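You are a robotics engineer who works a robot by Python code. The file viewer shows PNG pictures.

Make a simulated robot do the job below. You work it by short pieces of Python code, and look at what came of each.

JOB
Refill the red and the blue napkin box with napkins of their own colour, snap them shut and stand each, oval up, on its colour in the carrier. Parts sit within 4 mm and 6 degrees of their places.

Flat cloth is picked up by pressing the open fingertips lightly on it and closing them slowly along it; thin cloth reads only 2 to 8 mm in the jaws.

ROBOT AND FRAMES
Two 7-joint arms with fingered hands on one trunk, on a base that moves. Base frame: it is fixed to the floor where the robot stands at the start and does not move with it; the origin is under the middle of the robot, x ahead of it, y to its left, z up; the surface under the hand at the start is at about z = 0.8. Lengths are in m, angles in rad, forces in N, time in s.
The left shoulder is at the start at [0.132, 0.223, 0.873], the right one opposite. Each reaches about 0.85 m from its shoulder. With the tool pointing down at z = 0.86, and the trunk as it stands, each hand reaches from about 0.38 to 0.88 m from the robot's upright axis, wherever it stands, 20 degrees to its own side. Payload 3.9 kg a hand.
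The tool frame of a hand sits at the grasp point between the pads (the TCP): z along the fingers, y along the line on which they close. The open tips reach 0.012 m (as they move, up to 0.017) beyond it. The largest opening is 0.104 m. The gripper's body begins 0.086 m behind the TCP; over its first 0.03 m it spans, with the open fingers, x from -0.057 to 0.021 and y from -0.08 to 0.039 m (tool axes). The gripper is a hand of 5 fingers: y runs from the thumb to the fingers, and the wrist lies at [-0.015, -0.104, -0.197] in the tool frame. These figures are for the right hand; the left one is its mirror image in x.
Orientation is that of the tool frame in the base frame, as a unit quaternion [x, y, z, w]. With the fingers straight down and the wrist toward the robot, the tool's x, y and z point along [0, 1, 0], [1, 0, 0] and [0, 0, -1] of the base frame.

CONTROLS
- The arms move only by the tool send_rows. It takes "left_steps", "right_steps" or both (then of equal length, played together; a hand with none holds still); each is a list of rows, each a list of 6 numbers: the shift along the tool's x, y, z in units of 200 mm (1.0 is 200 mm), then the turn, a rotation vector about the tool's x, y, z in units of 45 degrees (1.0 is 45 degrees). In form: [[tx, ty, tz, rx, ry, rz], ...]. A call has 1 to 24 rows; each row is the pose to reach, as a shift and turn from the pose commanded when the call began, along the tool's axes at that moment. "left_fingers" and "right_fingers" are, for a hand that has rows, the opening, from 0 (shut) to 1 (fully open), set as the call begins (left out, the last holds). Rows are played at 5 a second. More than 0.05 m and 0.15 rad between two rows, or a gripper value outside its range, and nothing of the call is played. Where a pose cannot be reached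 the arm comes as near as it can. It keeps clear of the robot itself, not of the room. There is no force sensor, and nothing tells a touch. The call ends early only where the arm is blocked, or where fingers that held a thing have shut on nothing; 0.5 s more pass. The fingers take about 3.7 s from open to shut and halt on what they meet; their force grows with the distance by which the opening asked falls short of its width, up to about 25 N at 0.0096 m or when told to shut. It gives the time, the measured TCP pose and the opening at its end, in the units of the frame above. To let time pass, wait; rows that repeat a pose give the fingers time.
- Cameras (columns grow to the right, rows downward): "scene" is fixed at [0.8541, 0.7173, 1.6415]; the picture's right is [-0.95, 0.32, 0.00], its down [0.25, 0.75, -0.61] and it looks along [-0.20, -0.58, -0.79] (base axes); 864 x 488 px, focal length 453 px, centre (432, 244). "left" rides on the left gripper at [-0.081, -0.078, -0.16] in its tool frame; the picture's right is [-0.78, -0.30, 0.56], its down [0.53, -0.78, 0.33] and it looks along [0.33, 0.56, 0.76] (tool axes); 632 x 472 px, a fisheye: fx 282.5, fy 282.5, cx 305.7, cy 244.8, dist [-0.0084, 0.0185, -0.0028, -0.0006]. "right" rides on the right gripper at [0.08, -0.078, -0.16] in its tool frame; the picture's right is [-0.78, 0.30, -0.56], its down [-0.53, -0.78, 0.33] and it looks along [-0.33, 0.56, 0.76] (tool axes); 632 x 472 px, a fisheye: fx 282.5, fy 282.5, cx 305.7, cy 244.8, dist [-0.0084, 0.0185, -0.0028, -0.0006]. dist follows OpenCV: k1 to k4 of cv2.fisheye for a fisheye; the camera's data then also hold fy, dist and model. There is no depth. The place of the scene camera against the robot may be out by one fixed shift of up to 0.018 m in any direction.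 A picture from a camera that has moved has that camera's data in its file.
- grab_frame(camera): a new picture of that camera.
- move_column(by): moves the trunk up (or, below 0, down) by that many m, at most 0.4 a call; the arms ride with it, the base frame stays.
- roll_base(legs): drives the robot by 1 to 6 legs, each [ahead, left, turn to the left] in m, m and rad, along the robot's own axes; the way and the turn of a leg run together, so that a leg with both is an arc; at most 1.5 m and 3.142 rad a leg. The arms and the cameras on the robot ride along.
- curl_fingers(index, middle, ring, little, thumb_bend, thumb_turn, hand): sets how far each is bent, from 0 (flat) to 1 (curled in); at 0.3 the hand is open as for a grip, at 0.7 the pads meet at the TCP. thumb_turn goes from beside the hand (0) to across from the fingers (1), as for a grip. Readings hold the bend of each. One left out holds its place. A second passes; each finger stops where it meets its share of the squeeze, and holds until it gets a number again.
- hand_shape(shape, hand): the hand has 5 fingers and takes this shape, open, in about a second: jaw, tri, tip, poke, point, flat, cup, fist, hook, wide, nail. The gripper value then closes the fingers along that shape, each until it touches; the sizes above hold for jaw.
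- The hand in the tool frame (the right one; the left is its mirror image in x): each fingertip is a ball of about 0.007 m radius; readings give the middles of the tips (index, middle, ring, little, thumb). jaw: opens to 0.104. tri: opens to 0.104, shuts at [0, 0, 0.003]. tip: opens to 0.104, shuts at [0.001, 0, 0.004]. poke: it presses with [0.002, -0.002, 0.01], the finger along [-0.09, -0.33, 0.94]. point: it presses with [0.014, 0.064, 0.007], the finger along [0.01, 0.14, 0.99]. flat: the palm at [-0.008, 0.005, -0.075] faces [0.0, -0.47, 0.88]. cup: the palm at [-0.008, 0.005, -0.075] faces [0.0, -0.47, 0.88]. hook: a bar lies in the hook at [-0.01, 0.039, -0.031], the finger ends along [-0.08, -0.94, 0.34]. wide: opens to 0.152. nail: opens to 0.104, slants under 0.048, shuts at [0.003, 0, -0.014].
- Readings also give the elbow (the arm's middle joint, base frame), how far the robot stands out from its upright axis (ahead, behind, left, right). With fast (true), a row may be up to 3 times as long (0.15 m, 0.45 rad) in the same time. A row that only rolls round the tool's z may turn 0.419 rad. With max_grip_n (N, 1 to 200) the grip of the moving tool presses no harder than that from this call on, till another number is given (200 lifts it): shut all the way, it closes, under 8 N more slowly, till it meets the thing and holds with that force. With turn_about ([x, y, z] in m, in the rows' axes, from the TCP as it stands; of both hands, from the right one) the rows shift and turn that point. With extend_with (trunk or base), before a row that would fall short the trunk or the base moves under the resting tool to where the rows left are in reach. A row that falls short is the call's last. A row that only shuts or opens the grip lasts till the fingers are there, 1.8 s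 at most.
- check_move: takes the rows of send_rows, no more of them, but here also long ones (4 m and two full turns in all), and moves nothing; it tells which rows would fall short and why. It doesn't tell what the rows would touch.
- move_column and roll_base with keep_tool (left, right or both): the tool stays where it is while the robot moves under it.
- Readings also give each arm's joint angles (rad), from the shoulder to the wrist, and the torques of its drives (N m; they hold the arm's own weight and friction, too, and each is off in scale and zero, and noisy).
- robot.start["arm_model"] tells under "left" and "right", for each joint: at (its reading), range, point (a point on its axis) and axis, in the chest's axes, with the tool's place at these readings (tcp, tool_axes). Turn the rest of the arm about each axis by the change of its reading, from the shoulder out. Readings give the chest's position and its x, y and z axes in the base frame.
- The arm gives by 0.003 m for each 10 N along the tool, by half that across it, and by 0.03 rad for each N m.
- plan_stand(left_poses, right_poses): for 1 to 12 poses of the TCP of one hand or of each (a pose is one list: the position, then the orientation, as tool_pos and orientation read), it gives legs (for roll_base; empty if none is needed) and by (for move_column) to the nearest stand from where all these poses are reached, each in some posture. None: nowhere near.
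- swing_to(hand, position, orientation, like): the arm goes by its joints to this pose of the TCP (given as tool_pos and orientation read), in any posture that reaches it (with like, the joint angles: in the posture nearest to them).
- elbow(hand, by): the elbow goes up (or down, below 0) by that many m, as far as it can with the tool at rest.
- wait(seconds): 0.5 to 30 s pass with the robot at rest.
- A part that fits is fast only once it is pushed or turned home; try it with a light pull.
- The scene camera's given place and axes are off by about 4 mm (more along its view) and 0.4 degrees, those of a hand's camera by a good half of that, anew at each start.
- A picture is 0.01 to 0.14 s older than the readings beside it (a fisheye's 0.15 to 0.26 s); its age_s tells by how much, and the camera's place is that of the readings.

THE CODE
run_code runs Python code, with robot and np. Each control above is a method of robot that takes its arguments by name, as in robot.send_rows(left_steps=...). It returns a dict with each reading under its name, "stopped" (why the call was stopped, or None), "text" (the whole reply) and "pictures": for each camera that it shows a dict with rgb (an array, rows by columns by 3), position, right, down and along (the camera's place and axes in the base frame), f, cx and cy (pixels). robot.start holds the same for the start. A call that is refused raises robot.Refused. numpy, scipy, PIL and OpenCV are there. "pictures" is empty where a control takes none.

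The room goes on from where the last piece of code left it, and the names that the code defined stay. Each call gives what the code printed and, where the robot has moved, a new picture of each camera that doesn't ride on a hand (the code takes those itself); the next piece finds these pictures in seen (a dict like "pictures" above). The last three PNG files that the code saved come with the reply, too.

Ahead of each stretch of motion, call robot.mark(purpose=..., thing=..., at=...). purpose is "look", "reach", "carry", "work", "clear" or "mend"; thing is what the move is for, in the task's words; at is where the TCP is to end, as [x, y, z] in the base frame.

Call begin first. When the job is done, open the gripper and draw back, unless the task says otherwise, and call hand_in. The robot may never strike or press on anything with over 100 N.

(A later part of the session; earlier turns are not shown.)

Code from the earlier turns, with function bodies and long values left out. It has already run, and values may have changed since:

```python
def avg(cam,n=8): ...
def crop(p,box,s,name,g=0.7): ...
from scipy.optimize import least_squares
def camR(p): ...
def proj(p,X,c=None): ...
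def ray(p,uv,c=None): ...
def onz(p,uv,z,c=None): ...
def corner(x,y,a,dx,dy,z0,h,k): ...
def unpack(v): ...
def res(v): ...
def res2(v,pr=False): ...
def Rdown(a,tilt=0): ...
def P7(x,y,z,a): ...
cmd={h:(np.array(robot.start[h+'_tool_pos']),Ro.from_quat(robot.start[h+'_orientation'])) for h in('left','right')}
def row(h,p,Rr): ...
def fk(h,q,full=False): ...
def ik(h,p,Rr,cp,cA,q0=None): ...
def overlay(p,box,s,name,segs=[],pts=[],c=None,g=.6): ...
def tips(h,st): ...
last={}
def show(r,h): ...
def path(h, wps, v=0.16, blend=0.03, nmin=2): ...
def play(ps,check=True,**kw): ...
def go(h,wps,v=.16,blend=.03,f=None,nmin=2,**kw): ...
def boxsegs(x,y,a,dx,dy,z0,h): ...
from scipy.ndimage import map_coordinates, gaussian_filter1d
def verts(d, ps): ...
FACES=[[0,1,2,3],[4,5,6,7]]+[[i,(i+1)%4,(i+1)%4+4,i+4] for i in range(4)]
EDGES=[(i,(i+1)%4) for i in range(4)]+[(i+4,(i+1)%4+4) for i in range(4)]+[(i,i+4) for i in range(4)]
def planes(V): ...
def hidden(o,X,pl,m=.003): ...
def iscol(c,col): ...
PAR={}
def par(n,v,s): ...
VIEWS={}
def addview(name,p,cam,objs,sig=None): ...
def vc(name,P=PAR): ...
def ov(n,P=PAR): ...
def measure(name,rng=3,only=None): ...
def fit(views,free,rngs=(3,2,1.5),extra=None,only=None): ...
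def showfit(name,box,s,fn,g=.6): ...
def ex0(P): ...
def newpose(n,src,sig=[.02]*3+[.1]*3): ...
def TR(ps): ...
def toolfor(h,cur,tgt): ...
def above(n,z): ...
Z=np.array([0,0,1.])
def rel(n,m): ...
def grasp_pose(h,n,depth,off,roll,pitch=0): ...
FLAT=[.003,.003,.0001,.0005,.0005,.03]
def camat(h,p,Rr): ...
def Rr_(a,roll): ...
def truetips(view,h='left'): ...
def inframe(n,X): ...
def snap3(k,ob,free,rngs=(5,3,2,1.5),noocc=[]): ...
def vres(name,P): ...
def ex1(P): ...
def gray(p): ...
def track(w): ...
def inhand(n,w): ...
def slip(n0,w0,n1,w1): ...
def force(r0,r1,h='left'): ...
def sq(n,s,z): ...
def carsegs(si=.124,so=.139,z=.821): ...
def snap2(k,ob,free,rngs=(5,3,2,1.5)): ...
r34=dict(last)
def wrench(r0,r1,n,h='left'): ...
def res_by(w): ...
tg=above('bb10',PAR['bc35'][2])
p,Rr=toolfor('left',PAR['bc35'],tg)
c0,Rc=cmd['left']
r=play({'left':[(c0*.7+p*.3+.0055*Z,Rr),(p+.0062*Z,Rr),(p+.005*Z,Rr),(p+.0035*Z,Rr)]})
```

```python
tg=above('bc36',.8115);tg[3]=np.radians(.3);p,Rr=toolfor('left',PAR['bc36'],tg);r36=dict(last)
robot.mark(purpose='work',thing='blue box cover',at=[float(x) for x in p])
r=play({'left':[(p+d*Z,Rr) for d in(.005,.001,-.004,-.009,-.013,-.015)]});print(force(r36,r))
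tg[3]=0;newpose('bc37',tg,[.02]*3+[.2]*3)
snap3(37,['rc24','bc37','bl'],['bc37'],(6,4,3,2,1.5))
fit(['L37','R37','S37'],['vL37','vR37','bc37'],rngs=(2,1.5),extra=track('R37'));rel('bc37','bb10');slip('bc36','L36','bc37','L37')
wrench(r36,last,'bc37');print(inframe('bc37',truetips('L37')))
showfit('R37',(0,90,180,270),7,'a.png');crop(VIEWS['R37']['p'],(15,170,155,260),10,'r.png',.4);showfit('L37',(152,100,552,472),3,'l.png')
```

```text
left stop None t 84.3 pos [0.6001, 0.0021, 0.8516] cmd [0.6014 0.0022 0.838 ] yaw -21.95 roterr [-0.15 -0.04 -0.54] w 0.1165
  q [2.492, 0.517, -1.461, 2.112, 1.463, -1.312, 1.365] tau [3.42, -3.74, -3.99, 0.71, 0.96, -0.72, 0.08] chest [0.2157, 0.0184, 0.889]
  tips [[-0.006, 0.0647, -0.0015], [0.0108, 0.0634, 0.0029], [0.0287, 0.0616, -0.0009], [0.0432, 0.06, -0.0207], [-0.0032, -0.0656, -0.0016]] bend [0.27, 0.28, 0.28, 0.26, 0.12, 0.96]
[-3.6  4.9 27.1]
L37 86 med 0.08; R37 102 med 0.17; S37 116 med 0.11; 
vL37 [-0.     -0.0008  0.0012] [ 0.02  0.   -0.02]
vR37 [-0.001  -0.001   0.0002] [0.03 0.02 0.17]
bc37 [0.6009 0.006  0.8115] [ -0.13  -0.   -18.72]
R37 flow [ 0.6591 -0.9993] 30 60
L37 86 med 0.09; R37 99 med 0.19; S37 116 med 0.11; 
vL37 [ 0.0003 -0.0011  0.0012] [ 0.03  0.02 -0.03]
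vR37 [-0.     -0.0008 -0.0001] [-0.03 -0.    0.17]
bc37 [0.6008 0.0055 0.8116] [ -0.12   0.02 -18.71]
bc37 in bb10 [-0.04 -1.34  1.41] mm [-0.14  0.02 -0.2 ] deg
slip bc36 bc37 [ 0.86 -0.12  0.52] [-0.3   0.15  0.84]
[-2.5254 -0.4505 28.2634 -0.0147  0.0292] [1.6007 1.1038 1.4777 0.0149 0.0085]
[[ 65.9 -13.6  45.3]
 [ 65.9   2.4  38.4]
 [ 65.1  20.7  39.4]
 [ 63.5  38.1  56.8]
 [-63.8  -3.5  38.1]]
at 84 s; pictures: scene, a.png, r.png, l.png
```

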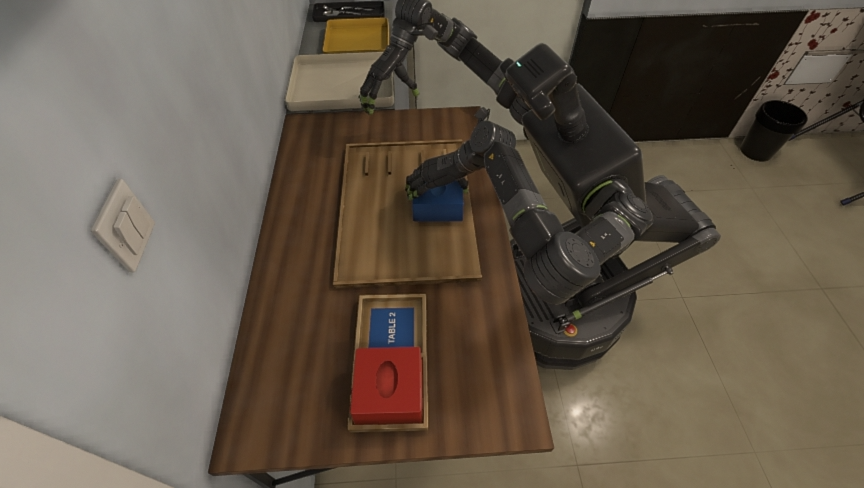

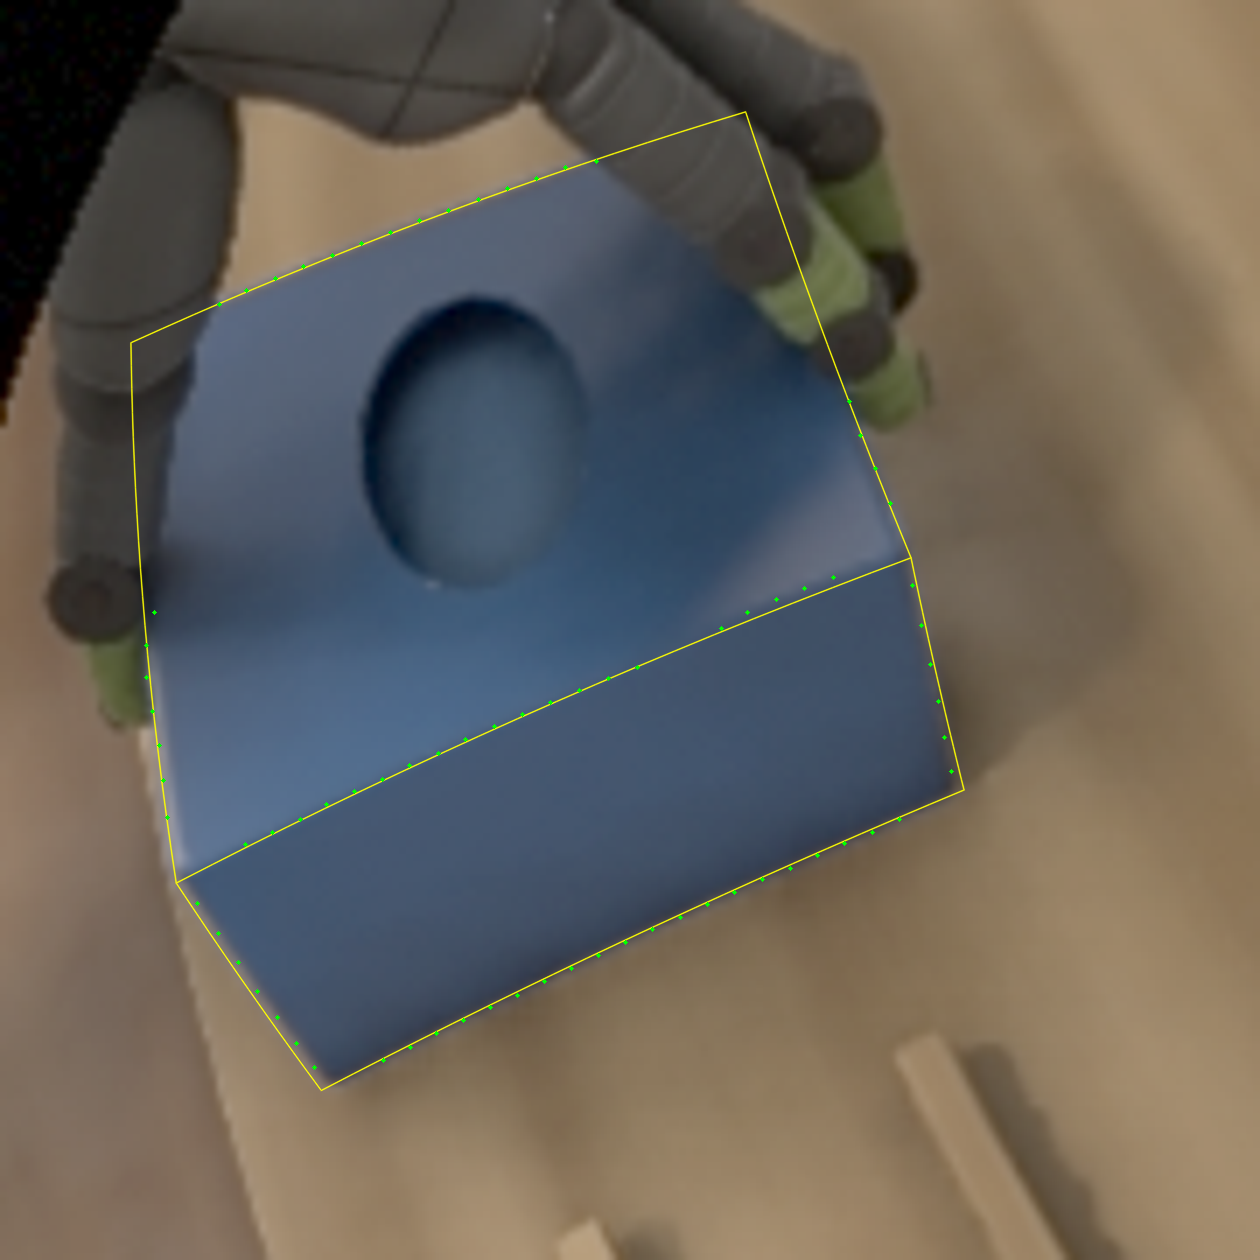

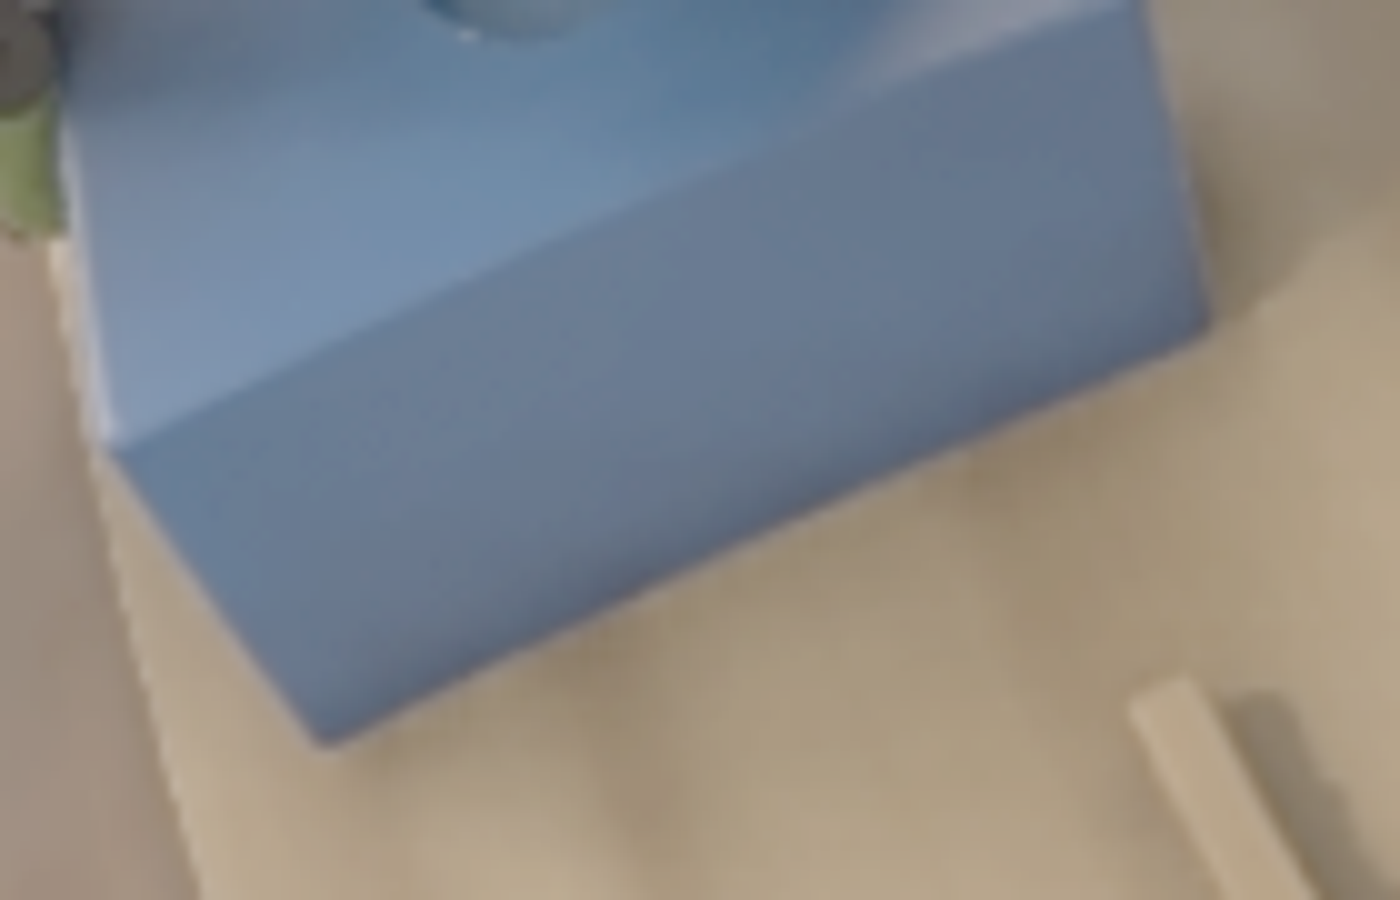

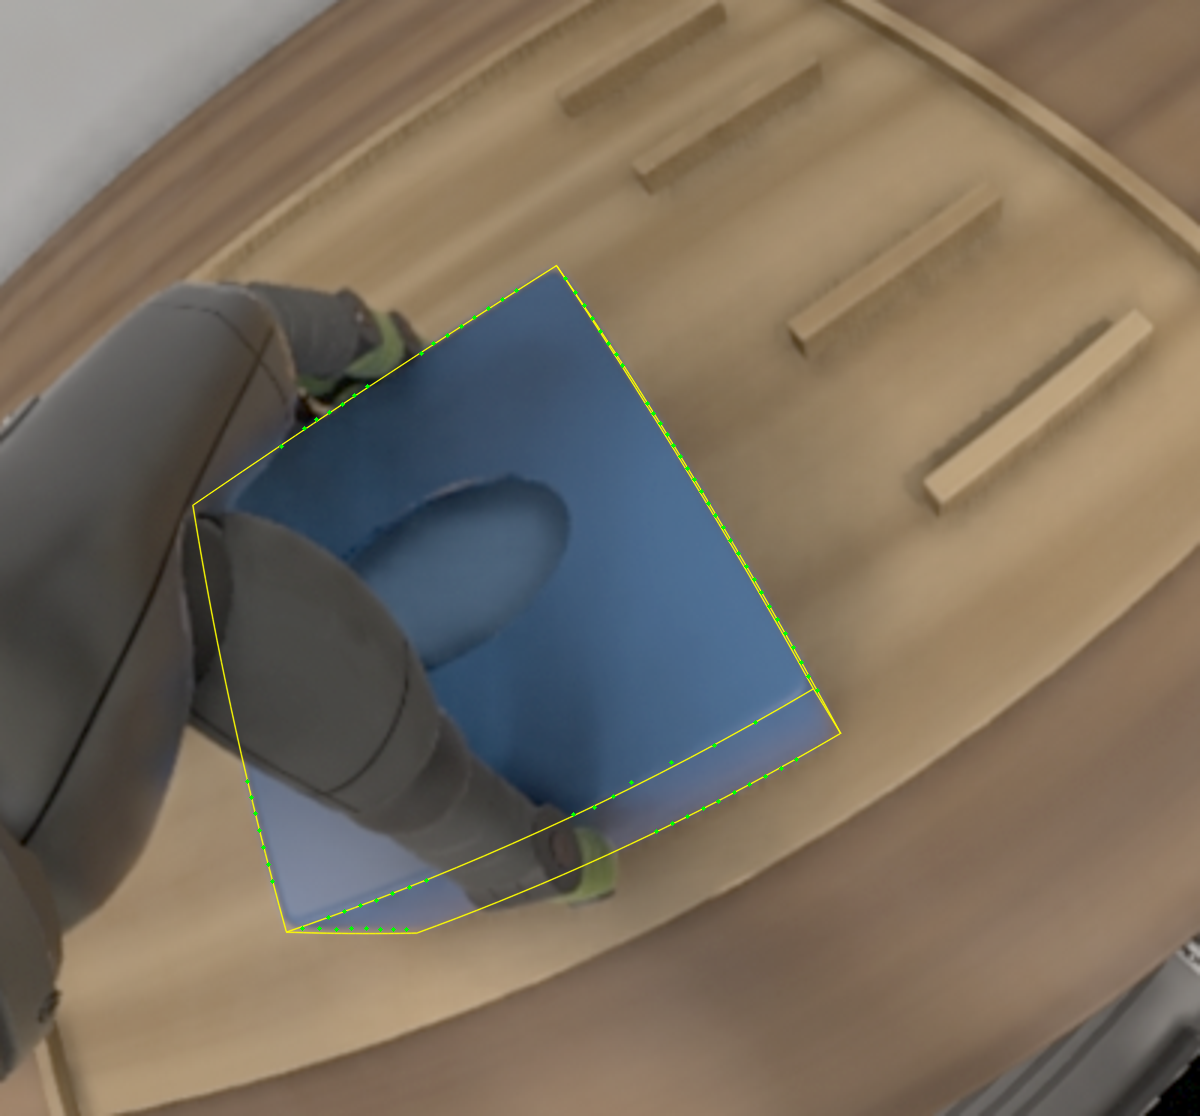

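```python
c0,Rc=cmd['left'];c1=c0.copy();c1[2]=.870
r=go('left',[(c1,Rc)],v=.06)
newpose('bc38',above('bc37',.828),[.02]*3+[.2]*3)
snap3(38,['rc24','bc38','bl'],['bc38'],(8,6,4,3,2,1.5))
fit(['L38','R38','S38'],['vL38','vR38','bc38'],rngs=(2,1.5),extra=track('R38'));rel('bc38','bb10');slip('bc37','L37','bc38','L38')
print(inframe('bc38',truetips('L38')))
showfit('R38',(0,70,180,270),6,'a.png');crop(VIEWS['S38']['p'],(390,150,490,240),10,'r.png',.5);showfit('L38',(152,100,552,472),3,'l.png')
```

```text
left stop None t 85.7 pos [0.6011, 0.001, 0.87] cmd [0.6014 0.0022 0.87  ] yaw -21.38 roterr [0.37 0.07 0.05] w 0.1151
  q [2.545, 0.51, -1.445, 2.079, 1.522, -1.335, 1.346] tau [13.09, -0.18, 6.22, -3.85, -0.9, 0.38, 0.02] chest [0.2204, 0.0191, 0.888]
  tips [[-0.0054, 0.0657, -0.0013], [0.0108, 0.0634, 0.0029], [0.0287, 0.0616, -0.0009], [0.0428, 0.0592, -0.0195], [-0.0053, -0.0644, -0.0007]] bend [0.27, 0.28, 0.28, 0.27, 0.18, 0.95]
L38 90 med 0.13; R38 111 med 0.10; S38 119 med 0.12; 
vL38 [ 0.0002 -0.0002  0.001 ] [ 0.02  0.02 -0.02]
vR38 [-0.0009 -0.0004  0.0003] [ 0.01 -0.02  0.04]
bc38 [0.6017 0.0039 0.828 ] [ -1.31  -0.31 -16.78]
R38 flow [-0.219  -0.7464] 22 60
L38 90 med 0.14; R38 108 med 0.11; S38 118 med 0.12; 
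vL38 [ 0.001  -0.0005  0.0009] [ 0.04  0.04 -0.02]
vR38 [-0.0002  0.0006  0.0002] [ 0.   -0.06  0.06]
bc38 [0.6013 0.0031 0.8278] [ -1.27  -0.32 -16.79]
bc38 in bb10 [ 1.14 -3.46 17.66] mm [-1.29 -0.32  1.72] deg
slip bc37 bc38 [ 1.14 -2.27 -1.36] [-1.38 -0.5   1.36]
[[ 66.1 -14.6  45.7]
 [ 65.4   1.1  39.5]
 [ 65.   19.4  41.1]
 [ 63.2  35.8  57.7]
 [-63.4  -4.   39.9]]
at 86 s; pictures: scene, a.png, r.png, l.png
```

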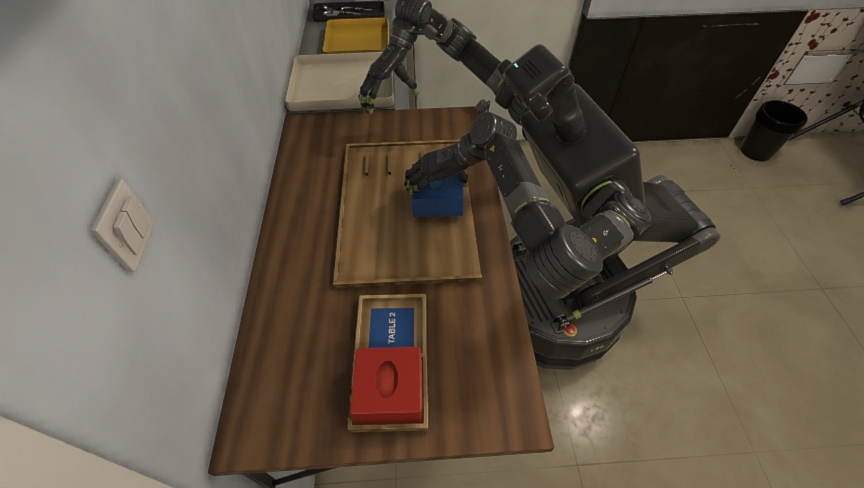

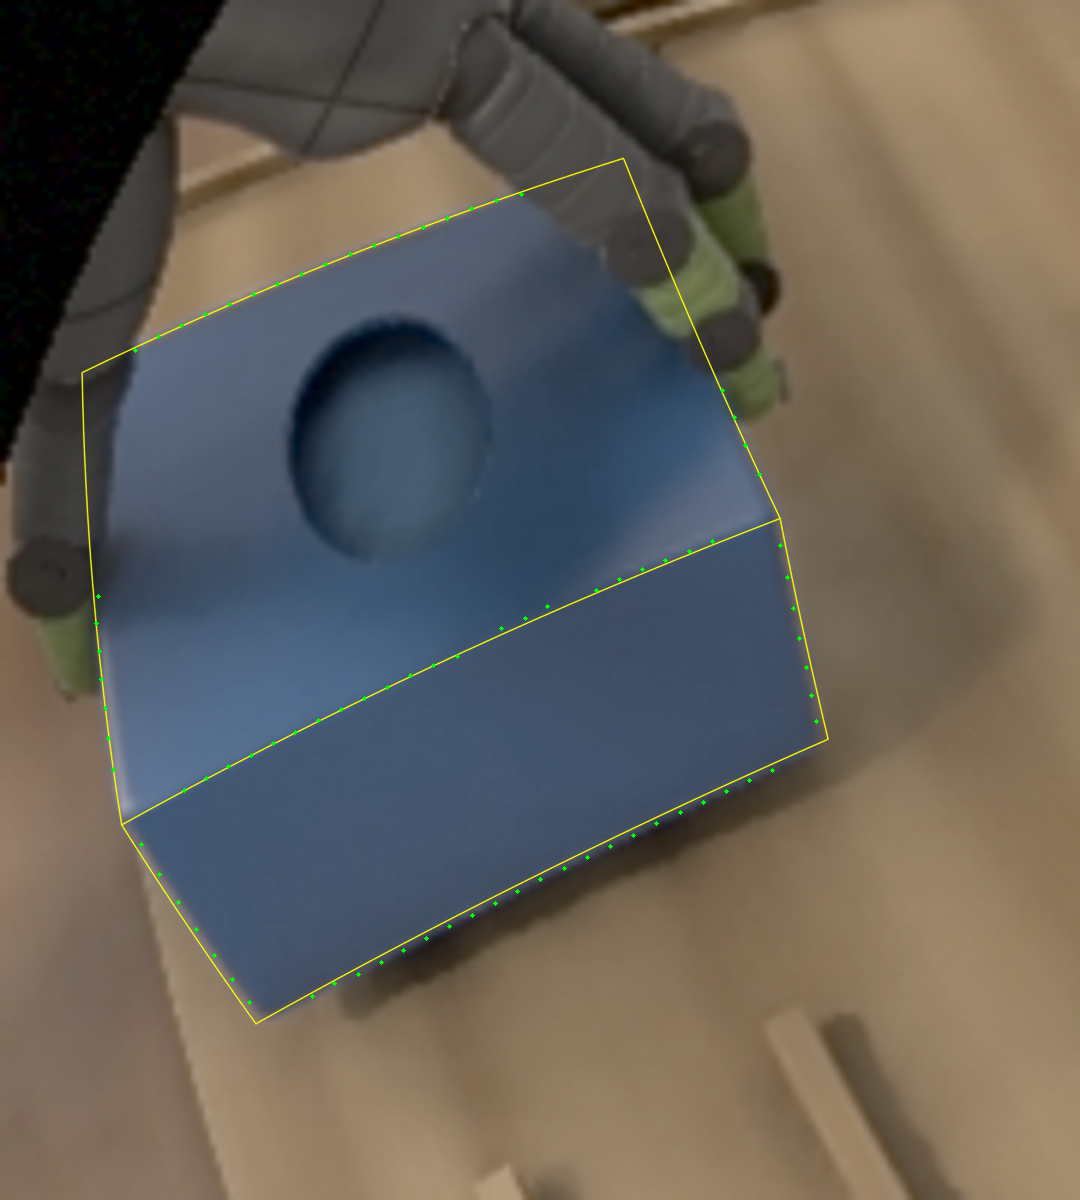

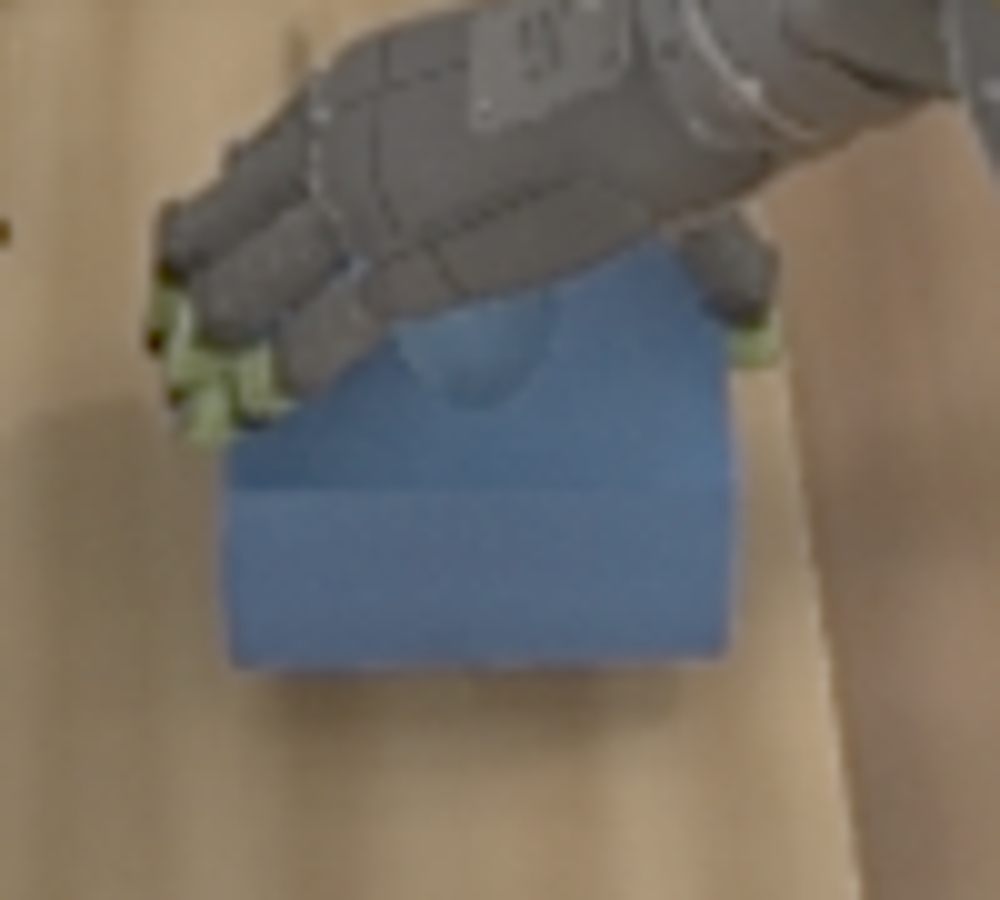

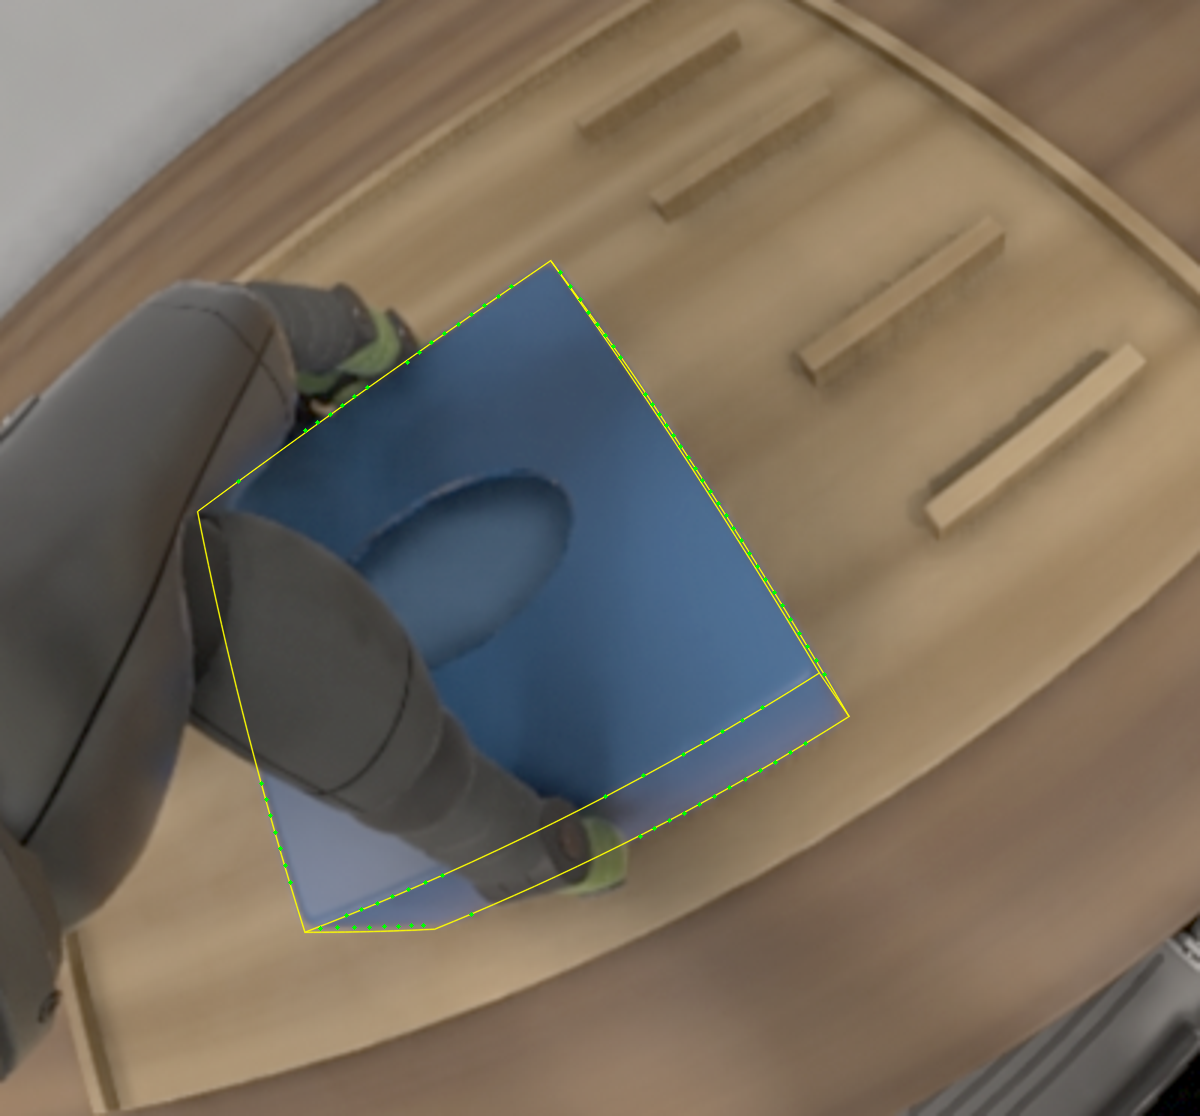

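```python
a=PAR['bl'][5];ey=np.array([-np.sin(a),np.cos(a),0])
tg=above('bl',.840);tg[:3]-=.002*ey;p,Rr=toolfor('left',PAR['bc38'],tg)
robot.mark(purpose='carry',thing='blue napkin box',at=[float(x) for x in p-.031*Z])
c0,Rc=cmd['left']
r=go('left',[(c0*.92+p*.08+.04*Z,Rc),(p+.03*Z-.008*ey,Rr),(p,Rr)],v=.16,blend=.025)
newpose('bc39',tg,[.02]*3+[.2]*3)
snap3(39,['rc24','bc39'],['bc39'],(8,6,4,3,2,1.5))
fit(['L39','R39','S39'],['vL39','vR39','bc39'],rngs=(2,1.5),extra=track('R39'));rel('bc39','bl');slip('bc38','L38','bc39','L39')
def showcar(w,box,s,fn):
    v=VIEWS[w];segs=carsegs();o=np.array(v['p']['position'])
    for n in v['objs']:
        V=ov(n);N,D=planes(V);vis=N@o-D>0
        segs+=[(V[i],V[j]) for i,j in EDGES if any(vis[k] for k,f in enumerate(FACES) if i in f and j in f)]
    overlay(v['p'],box,s,fn,segs,[],vc(w))
showcar('L39',(152,100,552,472),3,'l.png');showcar('S39',(330,260,450,445),6,'a.png');showcar('R39',(50,0,170,100),9,'r.png')
```

```text
left stop None t 90.0 pos [0.7972, 0.2939, 0.8821] cmd [0.7982 0.2938 0.8822] yaw -21.58 roterr [ 0.27 -0.03  0.23] w 0.1161
  q [2.327, 0.911, -1.4, 1.386, 1.698, -1.311, 0.18] tau [15.71, -2.92, 6.97, -0.81, 0.07, 1.0, 0.0] chest [0.2178, 0.0191, 0.8913]
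  tips [[-0.0045, 0.0653, -0.0008], [0.0117, 0.0625, 0.001], [0.0287, 0.0616, -0.0009], [0.0427, 0.0584, -0.0204], [-0.0026, -0.0667, -0.0019]] bend [0.27, 0.28, 0.29, 0.28, 0.15, 0.96]
L39 138 med 0.24; R39 33 med 0.29; S39 92 med 0.10; 
vL39 [0.0007 0.0003 0.0007] [0.06 0.01 0.01]
vR39 [ 0.0001 -0.0009 -0.0005] [ 0.07 -0.03  0.05]
bc39 [0.7964 0.2957 0.8399] [ -1.8    0.77 -17.69]
R39 flow [ 0.2788 -0.3738] 38 60
L39 140 med 0.20; R39 33 med 0.34; S39 92 med 0.11; 
vL39 [0.0015 0.0002 0.0014] [ 0.05  0.03 -0.05]
vR39 [ 0.0002 -0.0004 -0.0008] [-0.06  0.01  0.11]
bc39 [0.7964 0.2951 0.8389] [ -1.79   0.79 -17.63]
bc39 in bl [-1.47 -3.15 31.56] mm [-1.78  0.79 -0.5 ] deg
slip bc38 bc39 [-0.68 -0.96 -0.34] [-1.65  0.89 -0.6 ]
at 90 s; pictures: scene, l.png, a.png, r.png
```

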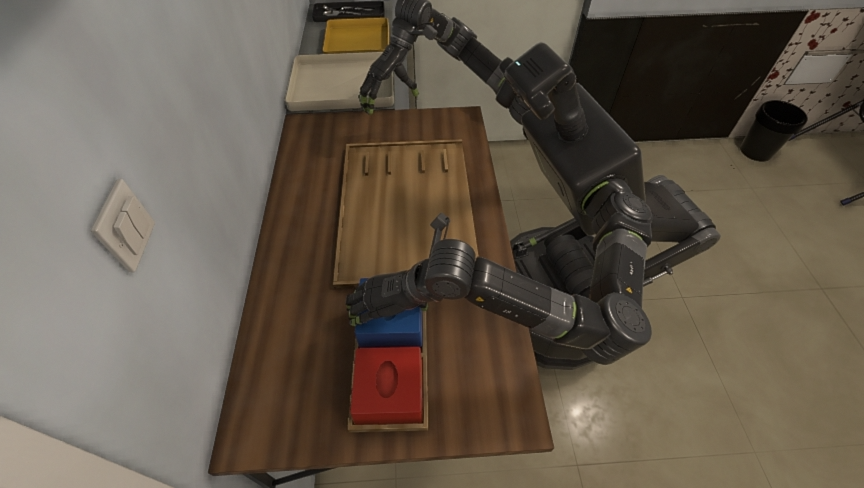

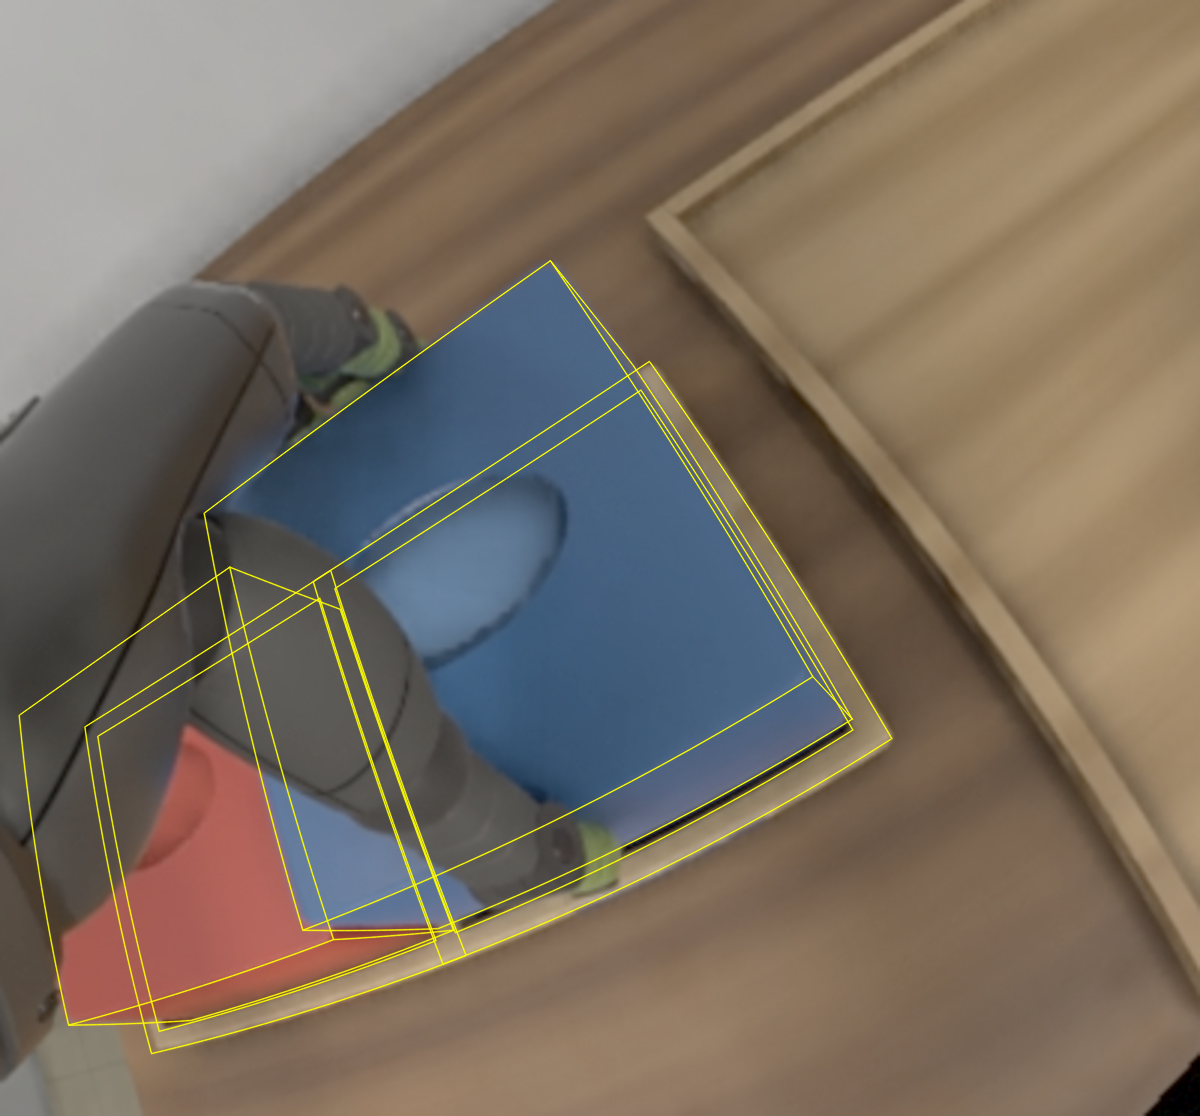

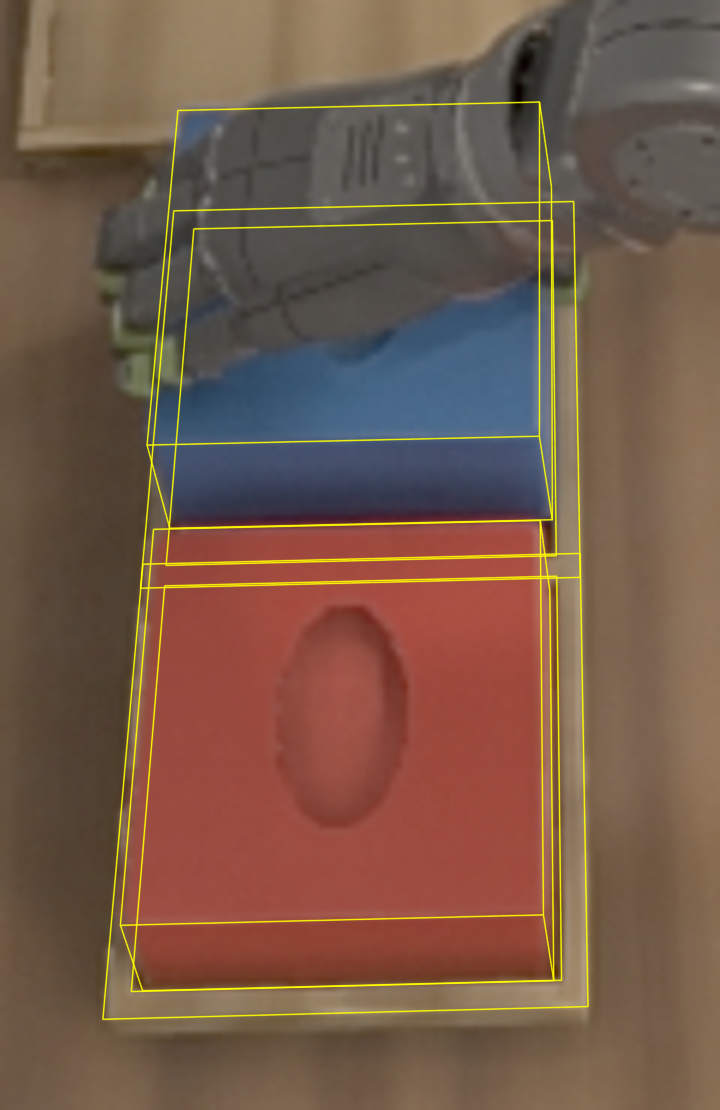

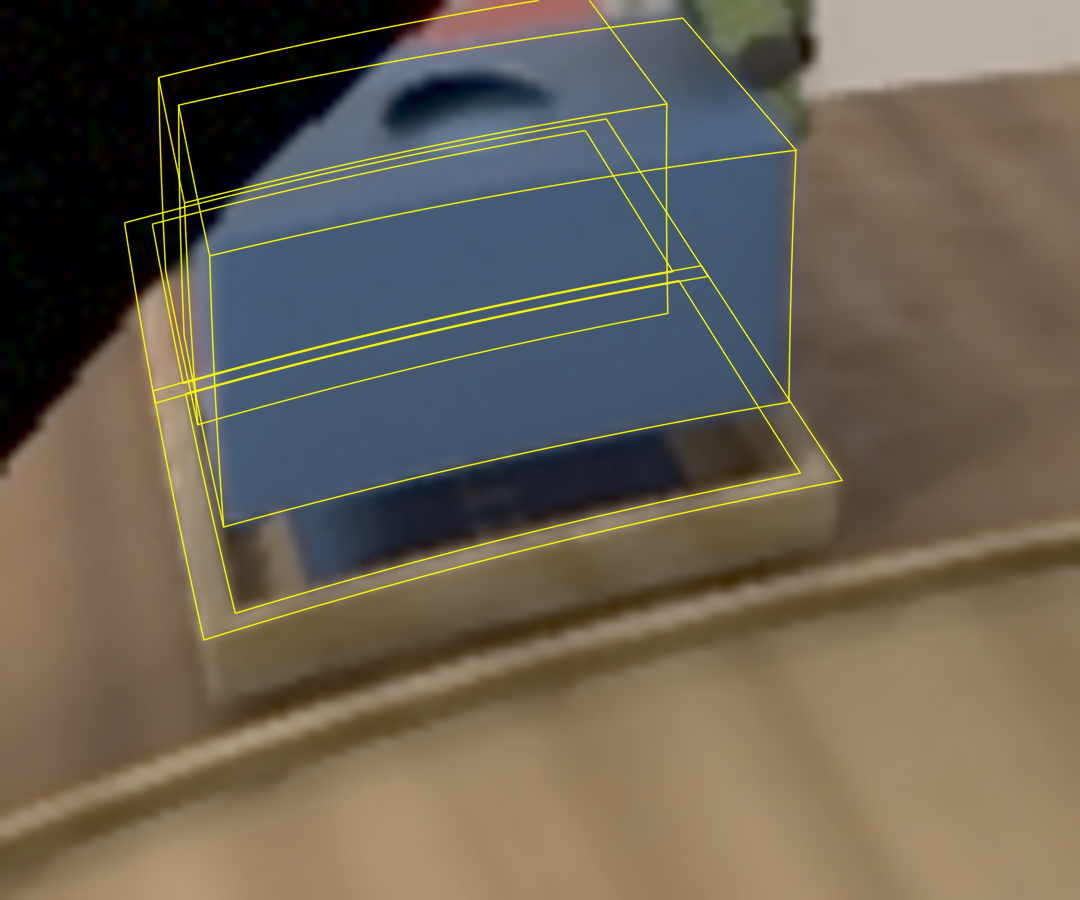

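```python
par('dx',[.117,.1204,.0592],1e-6);par('ex',PAR['ec'],1e-6)
def rimfun(w,segs):
    v=VIEWS[w];p=v['p'];g=p['fl'].mean(2);Xs=[];U=[];N=[];ts=np.arange(-5,5.01,.25);ctr=(above('bl',.821)[:3]+above('rl',.821)[:3])/2
    for A,B in segs:
        for t in np.linspace(.05,.95,20):
            X=A*(1-t)+B*t;a=proj(p,[X,X+(B-A)*.01,ctr],vc(w));tg=a[1]-a[0];nr=np.array([tg[1],-tg[0]])/np.linalg.norm(tg)
            if nr@(a[0]-a[2])<0:nr=-nr
            q=a[0]+ts[:,None]*nr-.5;pr=np.array([map_coordinates(p['fl'][:,:,k],[q[:,1],q[:,0]],order=1,mode='nearest') for k in range(3)]).T
            d=-gaussian_filter1d(pr.mean(1),2,order=1);k=10+d[10:-10].argmax();c=pr[k-8];c2=pr[k+8]
            if d[k]<1 or not(1.25<c[0]/c[2]<2.6 and c[0]<1.5*c[1]) or c2[0]<1.2*c2[2]:continue
            Xs.append(X);U.append(a[0]+ts[k]*nr);N.append(nr)
    Xs,U,N=map(np.array,(Xs,U,N));print(w,'rim pts',len(Xs))
    return lambda P:np.tanh(((proj(p,Xs,vc(w,P))-U)*N).sum(1))/.5
ob_,or_=sq('bl',.139,.821),sq('rl',.139,.821);rimsegs=[ob_[1],ob_[2],or_[2]]
f=rimfun('L22',rimsegs);print(f(PAR).round(1))
par('rx',above('rl',.8074),[.003,.003,.002,.002,.002,.02])
def fitbox(k,src):
    q=PAR[src].copy();n='bx%d'%k;newpose(n,q,[.02]*3+[.2]*3);vs=[c+str(k) for c in'LRS']
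    for w in vs:VIEWS[w]['objs']=['rx',n];VIEWS[w]['skip']=[('rx',e) for e in range(4,12)]
    ft=track('R%d'%k)
    for rg in((4,3),(2,1.5)):
        fr=rimfun('L%d'%k,rimsegs);fit(vs,['vL%d'%k,'vR%d'%k,n,'rx'],rngs=rg,extra=lambda P:np.r_[ft(P),fr(P)])
    rel(n,'bl');rel('rx','rl')
fitbox(39,'bc39')
showfit('L39',(152,100,552,472),3,'l.png');showfit('S39',(330,260,450,445),6,'a.png');showfit('R39',(50,0,170,100),9,'r.png')
```

```text
L22 rim pts 60
[ 0.9  0.9  0.9  1.3  0.9  0.9  0.9  1.3  1.3  1.3  1.3  1.3  1.3  1.3  1.3  1.5  1.5  1.5  1.3  1.5 -0.9 -1.8 -1.8 -1.7 -1.7 -1.8 -0.5 -0.9 -0.5 -1.7 -0.9
 -1.5 -1.5 -0.9 -0.5 -1.7 -1.5 -1.7 -1.5 -1.3 -0.9 -0.9 -1.3 -1.3 -0.9  0.   0.   0.  -0.9 -0.9 -0.9  1.5  1.3 -0.5 -0.5 -0.5  0.   0.   0.9  0.9]
R39 flow [ 0.2788 -0.3738] 38 60
L39 rim pts 60
L39 116 med 0.17; R39 33 med 0.10; S39 64 med 0.21; 
vL39 [ 0.0004 -0.0006  0.001 ] [-0.04 -0.08 -0.2 ]
vR39 [ 0.0001 -0.0003 -0.0008] [-0.06  0.02  0.13]
bx39 [0.7972 0.2955 0.8384] [ -1.74   0.7  -17.38]
rx [0.8377 0.4213 0.8074] [ -0.03  -0.   -16.89]
L39 rim pts 60
L39 115 med 0.14; R39 32 med 0.10; S39 67 med 0.24; 
vL39 [ 0.0004 -0.0007  0.001 ] [-0.05 -0.08 -0.19]
vR39 [ 0.0001 -0.0003 -0.0008] [-0.06  0.02  0.13]
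bx39 [0.7973 0.2955 0.8383] [ -1.83   0.7  -17.37]
rx [0.8378 0.4213 0.8076] [ -0.02  -0.   -16.92]
bx39 in bl [-0.71 -2.5  30.96] mm [-1.82  0.7  -0.24] deg
rx in rl [ 0.99 -1.23  0.2 ] mm [-0.01 -0.    0.21] deg
at 90 s; pictures: l.png, a.png, r.png
```

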